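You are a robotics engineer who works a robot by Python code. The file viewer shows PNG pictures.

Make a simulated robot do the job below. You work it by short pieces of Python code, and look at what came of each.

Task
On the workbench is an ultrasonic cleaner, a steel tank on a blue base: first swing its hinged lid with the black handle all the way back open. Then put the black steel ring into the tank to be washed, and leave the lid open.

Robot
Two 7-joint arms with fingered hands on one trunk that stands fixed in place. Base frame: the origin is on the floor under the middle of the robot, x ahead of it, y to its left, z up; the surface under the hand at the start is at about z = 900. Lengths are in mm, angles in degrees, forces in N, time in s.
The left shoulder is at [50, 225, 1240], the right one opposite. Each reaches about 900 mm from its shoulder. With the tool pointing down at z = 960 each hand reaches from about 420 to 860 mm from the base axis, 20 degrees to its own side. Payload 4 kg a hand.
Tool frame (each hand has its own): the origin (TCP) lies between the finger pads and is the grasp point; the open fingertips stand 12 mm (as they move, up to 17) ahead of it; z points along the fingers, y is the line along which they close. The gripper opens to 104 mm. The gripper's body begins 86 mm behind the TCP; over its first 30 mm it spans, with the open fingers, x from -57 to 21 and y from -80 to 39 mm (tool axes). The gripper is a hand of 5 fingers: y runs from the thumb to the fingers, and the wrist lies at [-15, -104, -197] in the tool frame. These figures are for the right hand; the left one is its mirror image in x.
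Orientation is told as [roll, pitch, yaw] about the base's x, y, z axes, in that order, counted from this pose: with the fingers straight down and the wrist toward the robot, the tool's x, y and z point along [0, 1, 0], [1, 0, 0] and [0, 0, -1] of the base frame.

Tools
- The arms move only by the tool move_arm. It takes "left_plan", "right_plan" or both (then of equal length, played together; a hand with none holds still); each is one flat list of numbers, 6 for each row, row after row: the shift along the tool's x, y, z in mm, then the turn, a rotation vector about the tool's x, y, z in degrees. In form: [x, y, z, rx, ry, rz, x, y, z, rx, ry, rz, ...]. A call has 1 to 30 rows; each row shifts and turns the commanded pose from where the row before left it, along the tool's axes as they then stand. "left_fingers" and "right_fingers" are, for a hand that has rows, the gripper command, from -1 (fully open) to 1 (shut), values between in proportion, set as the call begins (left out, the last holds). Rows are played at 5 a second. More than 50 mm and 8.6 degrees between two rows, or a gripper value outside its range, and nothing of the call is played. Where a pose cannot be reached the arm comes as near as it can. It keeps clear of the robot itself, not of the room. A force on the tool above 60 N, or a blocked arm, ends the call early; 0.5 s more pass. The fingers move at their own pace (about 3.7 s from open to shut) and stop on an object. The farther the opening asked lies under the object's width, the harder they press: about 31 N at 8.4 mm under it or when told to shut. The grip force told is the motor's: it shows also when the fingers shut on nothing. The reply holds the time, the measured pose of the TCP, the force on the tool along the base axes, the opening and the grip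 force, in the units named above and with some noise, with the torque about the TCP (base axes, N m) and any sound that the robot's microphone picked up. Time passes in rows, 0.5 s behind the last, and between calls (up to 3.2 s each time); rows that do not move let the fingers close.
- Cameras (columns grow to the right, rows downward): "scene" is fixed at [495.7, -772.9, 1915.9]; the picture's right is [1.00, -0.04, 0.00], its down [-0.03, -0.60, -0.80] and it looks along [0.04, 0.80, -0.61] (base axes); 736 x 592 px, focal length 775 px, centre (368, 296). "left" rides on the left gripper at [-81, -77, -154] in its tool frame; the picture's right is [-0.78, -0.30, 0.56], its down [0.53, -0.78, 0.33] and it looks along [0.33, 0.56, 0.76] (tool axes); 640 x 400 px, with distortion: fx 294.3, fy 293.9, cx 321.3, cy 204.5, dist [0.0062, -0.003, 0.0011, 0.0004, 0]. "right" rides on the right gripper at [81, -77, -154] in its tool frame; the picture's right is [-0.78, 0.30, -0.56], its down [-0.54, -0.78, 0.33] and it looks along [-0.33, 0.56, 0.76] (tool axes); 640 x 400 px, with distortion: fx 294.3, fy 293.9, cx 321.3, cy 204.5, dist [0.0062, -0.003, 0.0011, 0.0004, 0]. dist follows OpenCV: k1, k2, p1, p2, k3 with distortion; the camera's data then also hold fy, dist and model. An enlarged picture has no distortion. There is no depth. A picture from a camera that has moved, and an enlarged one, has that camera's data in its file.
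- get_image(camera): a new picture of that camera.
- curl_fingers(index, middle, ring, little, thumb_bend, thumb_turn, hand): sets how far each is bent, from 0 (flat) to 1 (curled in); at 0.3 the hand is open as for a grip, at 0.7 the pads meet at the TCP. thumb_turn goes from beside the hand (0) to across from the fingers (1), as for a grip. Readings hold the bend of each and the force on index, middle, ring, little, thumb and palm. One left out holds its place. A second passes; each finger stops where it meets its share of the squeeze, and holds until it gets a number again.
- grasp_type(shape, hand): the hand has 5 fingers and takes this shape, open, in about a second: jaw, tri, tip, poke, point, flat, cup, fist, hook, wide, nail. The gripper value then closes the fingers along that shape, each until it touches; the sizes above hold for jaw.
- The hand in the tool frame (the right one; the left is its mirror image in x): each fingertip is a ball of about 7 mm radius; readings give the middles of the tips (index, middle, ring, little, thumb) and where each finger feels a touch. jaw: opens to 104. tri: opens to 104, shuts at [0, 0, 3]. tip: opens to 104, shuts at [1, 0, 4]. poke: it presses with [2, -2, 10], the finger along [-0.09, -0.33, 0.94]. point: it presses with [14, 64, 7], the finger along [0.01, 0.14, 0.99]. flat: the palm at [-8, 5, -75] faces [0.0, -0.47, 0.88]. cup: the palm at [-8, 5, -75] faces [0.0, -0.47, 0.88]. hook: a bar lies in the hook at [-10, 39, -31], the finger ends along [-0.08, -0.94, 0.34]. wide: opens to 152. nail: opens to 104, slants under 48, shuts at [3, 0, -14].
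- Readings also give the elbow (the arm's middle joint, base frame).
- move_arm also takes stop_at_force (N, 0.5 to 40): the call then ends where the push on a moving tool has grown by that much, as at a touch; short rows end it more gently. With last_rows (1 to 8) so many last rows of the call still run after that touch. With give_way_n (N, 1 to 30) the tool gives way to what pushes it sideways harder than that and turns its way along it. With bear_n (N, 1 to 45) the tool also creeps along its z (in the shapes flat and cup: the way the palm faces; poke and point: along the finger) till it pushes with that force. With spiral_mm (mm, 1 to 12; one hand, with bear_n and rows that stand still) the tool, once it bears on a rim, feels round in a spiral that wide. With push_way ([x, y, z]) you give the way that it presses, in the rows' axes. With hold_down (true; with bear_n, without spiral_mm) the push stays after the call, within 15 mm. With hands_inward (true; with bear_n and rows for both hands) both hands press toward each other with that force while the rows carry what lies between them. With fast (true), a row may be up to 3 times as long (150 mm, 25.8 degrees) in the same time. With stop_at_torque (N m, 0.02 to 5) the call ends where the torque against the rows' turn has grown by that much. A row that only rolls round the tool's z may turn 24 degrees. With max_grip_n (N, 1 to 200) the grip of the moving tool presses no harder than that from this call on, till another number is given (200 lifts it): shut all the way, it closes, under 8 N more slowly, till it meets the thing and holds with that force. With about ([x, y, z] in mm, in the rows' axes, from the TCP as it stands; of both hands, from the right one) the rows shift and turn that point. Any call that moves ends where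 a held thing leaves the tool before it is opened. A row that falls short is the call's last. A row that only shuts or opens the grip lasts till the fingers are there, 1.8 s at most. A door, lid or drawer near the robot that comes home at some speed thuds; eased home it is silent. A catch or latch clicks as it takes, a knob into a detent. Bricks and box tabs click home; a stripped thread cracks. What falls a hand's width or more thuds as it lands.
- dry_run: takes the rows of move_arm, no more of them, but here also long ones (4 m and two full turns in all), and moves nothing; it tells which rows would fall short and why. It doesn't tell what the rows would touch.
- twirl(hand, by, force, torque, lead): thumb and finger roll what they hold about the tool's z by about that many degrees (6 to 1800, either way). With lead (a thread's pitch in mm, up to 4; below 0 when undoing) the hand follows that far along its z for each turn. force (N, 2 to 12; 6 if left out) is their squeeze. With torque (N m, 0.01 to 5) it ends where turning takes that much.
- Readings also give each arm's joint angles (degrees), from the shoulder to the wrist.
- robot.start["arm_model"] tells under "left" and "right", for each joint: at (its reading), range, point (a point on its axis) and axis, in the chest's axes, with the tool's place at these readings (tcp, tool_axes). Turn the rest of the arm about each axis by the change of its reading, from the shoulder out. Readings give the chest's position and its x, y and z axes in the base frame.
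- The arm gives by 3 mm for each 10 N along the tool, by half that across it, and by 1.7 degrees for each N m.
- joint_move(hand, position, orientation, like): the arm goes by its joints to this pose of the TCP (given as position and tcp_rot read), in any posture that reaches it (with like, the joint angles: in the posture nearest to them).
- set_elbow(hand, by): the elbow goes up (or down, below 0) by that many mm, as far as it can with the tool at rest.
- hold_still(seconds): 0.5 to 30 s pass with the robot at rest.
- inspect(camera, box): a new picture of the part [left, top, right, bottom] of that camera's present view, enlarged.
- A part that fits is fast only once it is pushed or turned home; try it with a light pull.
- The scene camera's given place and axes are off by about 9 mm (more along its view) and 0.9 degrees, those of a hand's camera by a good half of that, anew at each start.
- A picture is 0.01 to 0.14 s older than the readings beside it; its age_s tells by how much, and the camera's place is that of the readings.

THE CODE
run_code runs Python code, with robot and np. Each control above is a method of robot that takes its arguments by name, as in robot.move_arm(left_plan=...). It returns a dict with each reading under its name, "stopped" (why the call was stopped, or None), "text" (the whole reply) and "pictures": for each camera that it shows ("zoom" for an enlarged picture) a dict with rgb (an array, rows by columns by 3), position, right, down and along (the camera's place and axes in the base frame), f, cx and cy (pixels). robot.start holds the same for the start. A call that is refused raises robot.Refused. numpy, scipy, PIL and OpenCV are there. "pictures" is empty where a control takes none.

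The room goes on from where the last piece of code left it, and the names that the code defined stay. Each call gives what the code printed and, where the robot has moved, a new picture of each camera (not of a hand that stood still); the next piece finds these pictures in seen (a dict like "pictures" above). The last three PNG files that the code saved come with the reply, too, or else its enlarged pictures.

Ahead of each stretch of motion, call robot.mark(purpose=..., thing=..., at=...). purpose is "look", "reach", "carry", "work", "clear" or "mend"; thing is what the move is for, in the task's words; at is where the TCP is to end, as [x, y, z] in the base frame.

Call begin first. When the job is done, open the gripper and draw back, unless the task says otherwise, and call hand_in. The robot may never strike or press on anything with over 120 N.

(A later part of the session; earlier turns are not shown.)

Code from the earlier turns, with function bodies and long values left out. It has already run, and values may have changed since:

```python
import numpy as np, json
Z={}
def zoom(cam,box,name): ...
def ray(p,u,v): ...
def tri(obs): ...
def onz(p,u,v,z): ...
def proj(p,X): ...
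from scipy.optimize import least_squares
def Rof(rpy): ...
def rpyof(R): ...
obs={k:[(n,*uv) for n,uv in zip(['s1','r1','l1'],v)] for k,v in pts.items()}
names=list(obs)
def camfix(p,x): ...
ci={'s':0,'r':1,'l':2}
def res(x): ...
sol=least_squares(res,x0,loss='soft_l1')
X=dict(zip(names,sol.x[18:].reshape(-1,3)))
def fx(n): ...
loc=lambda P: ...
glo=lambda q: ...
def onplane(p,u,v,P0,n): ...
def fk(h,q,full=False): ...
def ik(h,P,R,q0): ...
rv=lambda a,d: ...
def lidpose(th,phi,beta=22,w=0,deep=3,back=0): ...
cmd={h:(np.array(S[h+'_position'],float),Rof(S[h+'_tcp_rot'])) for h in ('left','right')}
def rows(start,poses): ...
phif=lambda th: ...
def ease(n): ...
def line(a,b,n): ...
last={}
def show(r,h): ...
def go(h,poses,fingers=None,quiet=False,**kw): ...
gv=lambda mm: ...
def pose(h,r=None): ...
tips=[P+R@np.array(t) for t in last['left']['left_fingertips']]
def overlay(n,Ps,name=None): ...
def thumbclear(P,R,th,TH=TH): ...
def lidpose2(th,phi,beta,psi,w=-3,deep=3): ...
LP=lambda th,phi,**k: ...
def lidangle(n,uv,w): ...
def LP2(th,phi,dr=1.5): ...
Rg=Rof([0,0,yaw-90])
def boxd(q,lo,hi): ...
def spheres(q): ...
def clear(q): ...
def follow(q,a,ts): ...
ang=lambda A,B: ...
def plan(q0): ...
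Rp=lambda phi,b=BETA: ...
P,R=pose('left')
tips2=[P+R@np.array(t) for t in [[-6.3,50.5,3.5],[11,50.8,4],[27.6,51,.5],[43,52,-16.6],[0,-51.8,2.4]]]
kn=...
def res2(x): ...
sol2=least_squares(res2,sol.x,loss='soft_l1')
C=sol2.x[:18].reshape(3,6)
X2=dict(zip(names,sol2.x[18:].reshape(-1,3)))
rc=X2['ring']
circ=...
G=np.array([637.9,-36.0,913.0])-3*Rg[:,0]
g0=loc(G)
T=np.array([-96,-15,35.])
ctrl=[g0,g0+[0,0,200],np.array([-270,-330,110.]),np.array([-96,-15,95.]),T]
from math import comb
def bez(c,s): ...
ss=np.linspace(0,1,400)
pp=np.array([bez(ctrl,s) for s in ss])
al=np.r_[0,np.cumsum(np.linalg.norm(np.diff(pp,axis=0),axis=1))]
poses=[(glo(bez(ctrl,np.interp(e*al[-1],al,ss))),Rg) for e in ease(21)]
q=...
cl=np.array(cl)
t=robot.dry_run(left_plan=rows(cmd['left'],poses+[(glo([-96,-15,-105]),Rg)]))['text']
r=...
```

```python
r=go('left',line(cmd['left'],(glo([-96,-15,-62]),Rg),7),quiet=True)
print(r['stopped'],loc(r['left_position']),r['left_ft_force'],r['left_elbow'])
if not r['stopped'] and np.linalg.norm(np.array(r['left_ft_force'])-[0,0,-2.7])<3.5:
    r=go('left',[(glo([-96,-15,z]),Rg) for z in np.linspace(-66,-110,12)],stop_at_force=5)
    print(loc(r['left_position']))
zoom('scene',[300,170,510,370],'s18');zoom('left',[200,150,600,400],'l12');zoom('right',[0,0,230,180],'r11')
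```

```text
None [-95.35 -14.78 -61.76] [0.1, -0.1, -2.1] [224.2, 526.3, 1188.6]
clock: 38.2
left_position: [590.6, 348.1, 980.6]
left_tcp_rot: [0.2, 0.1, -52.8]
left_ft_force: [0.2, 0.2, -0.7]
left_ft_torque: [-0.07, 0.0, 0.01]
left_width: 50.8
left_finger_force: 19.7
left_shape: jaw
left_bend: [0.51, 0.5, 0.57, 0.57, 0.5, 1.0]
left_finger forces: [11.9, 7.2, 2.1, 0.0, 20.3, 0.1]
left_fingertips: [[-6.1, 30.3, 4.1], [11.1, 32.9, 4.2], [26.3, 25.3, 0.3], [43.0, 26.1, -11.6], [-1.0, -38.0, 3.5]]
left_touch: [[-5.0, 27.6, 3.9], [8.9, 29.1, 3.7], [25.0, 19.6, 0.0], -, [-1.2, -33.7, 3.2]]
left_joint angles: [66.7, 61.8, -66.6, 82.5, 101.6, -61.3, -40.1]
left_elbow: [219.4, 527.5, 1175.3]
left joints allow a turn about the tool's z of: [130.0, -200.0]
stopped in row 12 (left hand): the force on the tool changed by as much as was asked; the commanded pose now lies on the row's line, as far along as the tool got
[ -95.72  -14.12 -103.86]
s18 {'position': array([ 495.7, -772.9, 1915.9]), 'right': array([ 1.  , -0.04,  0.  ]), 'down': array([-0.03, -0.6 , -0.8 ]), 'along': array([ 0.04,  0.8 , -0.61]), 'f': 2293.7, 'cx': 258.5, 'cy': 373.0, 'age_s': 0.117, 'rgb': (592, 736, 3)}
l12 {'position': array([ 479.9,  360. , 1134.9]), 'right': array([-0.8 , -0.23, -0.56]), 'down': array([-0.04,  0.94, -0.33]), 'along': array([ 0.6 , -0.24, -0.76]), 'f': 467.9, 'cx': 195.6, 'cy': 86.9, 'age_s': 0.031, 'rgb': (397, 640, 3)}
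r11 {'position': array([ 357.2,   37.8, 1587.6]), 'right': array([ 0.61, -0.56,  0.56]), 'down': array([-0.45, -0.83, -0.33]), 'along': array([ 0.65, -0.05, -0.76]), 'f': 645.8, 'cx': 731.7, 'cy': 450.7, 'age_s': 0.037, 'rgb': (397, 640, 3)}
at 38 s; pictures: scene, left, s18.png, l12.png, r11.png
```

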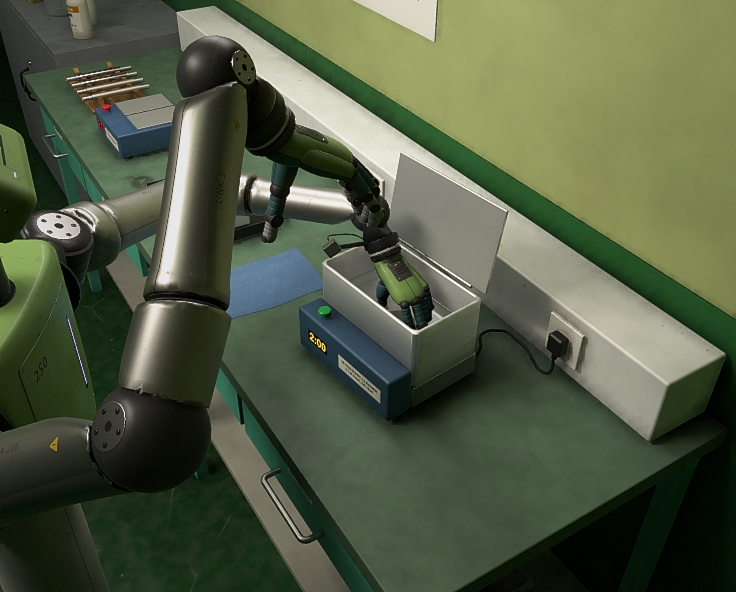

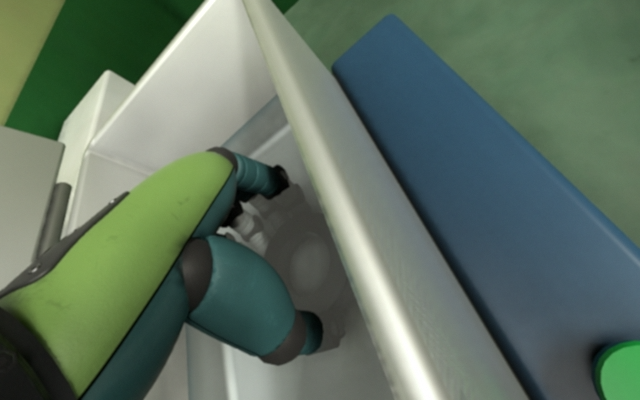

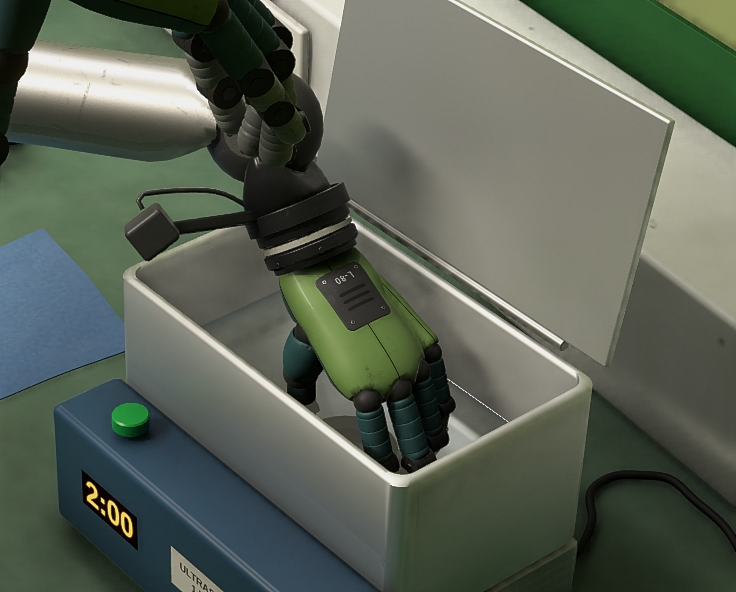

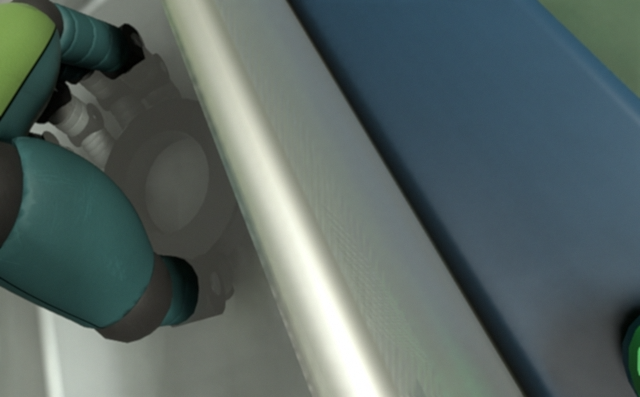

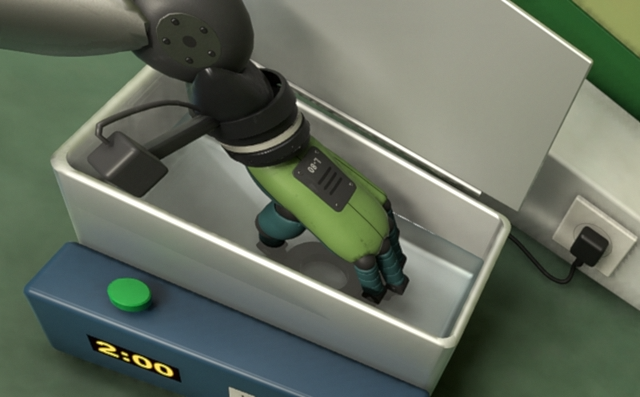

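```python
P=cmd['left'][0];l0=loc(P)
E=np.array([-185,0,170.])
ctrl=[l0,l0+[0,0,130],l0+[0,0,230],E]
pp=np.array([bez(ctrl,s) for s in ss]);al=np.r_[0,np.cumsum(np.linalg.norm(np.diff(pp,axis=0),axis=1))]
poses=[(P,Rg)]*5+[(P+[0,0,5],Rg)]+[(glo(bez(ctrl,np.interp(e*al[-1],al,ss))),Rg) for e in ease(12)]
print(np.array([loc(p[0]) for p in poses[5:]]).round())
t=robot.dry_run(left_plan=rows(cmd['left'],poses))['text'];print(t)
if t.startswith('every row'):
    robot.mark(purpose='clear',thing='black steel ring',at=list(map(float,glo(E))))
    r=go('left',poses,fingers=gv(78))
    zoom('scene',[280,140,540,430],'s19');zoom('left',[230,170,530,400],'l13');zoom('right',[0,0,240,220],'r12')
```

```text
[[ -96.  -14.  -99.]
 [ -96.  -14.  -91.]
 [ -96.  -14.  -71.]
 [ -96.  -14.  -46.]
 [ -97.  -14.  -17.]
 [ -99.  -14.   15.]
 [-103.  -13.   49.]
 [-111.  -12.   81.]
 [-124.  -10.  111.]
 [-140.   -7.  135.]
 [-158.   -4.  153.]
 [-174.   -2.  164.]
 [-185.    0.  170.]]
every row is in reach
left fingertips at the last pose, as now bent (base frame): [[526.0, 277.0, 1250.0], [540.0, 286.0, 1250.0], [548.0, 302.0, 1254.0], [562.0, 311.0, 1266.0], [488.0, 335.0, 1251.0]]
clock: 42.1
left_position: [510.2, 304.4, 1253.5]
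left_tcp_rot: [0.0, -0.4, -52.8]
left_ft_force: [0.2, -0.4, -0.7]
left_ft_torque: [0.01, -0.03, 0.01]
left_width: 74.6
left_finger_force: 0.1
left_shape: jaw
left_bend: [0.4, 0.4, 0.4, 0.4, 0.42, 0.99]
left_finger forces: [0.0, 0.1, 0.0, 0.0, 0.0, 0.0]
left_fingertips: [[-6.3, 45.3, 3.7], [11.2, 45.7, 4.2], [28.4, 48.1, 0.4], [42.5, 48.0, -14.8], [0.9, -47.2, 2.2]]
left_joint angles: [93.4, 63.0, -57.9, 94.1, 106.6, -89.2, -16.0]
left_elbow: [222.4, 528.7, 1260.9]
left joints allow a turn about the tool's z of: [80.0, -180.0]
s19 {'position': array([ 495.7, -772.9, 1915.9]), 'right': array([ 1.  , -0.04,  0.  ]), 'down': array([-0.03, -0.6 , -0.8 ]), 'along': array([ 0.04,  0.8 , -0.61]), 'f': 1581.8, 'cx': 282.3, 'cy': 318.5, 'age_s': 0.109, 'rgb': (592, 736, 3)}
l13 {'position': array([ 400.1,  319.1, 1408.9]), 'right': array([-0.8 , -0.24, -0.56]), 'down': array([-0.04,  0.94, -0.34]), 'along': array([ 0.6 , -0.24, -0.76]), 'f': 509.0, 'cx': 218.9, 'cy': 59.7, 'age_s': 0.023, 'rgb': (397, 640, 3)}
r12 {'position': array([ 357.1,   37.8, 1587.6]), 'right': array([ 0.61, -0.56,  0.56]), 'down': array([-0.45, -0.83, -0.33]), 'along': array([ 0.65, -0.05, -0.76]), 'f': 528.5, 'cx': 598.9, 'cy': 368.9, 'age_s': 0.028, 'rgb': (397, 640, 3)}
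at 42 s; pictures: scene, left, s19.png, l13.png, r12.png
```

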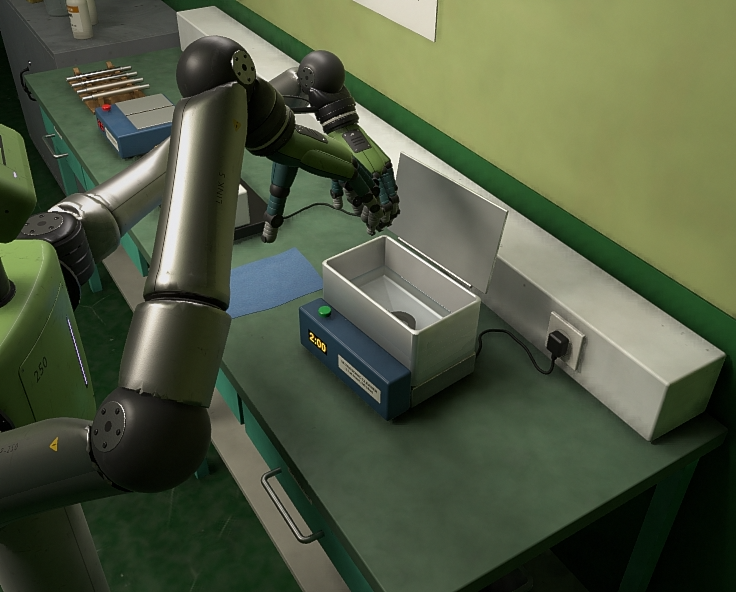

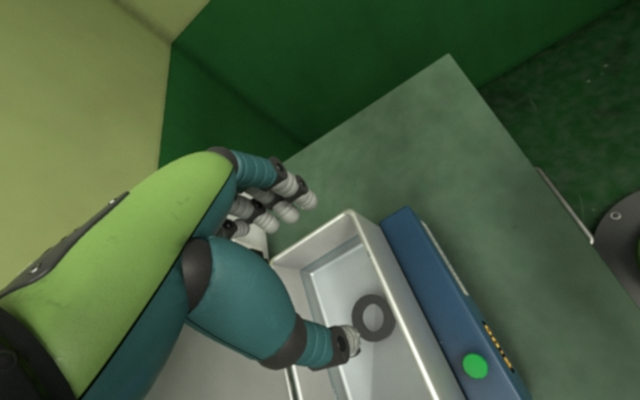

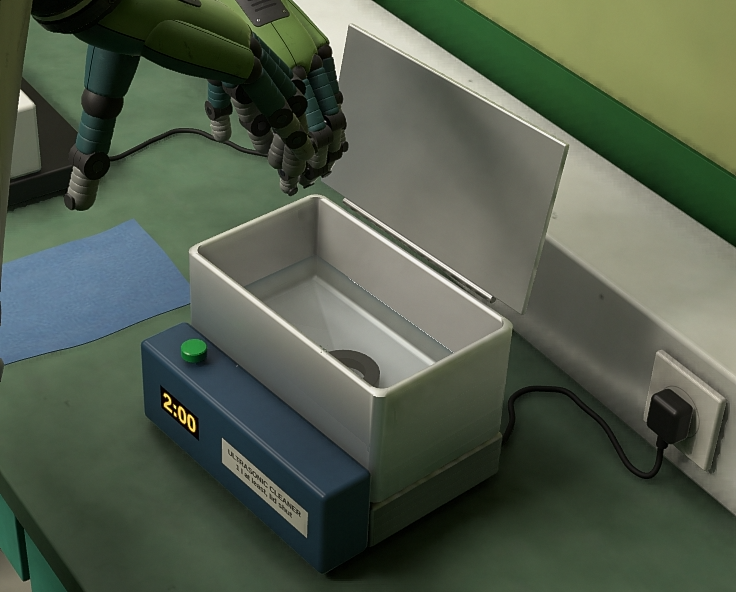

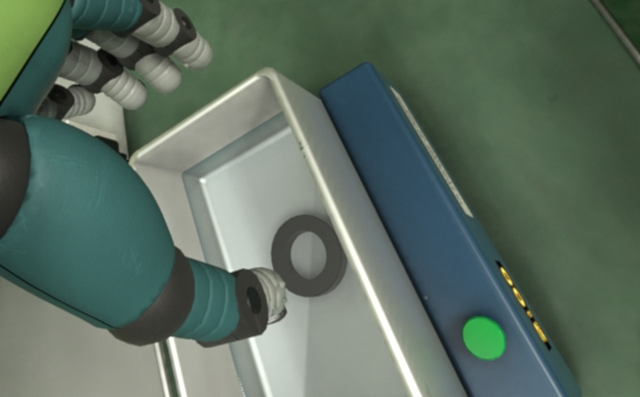

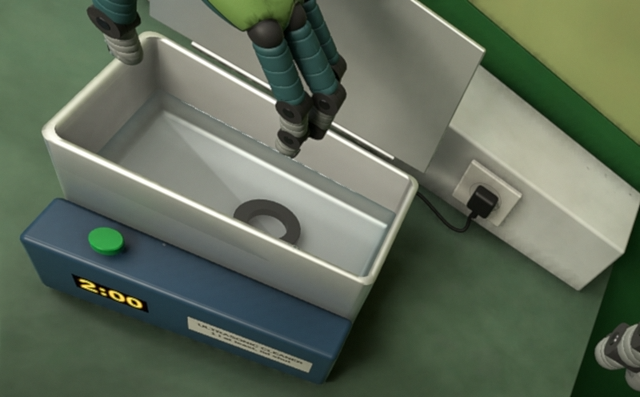

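Request:
hand_in()

```text
Handed in.
```

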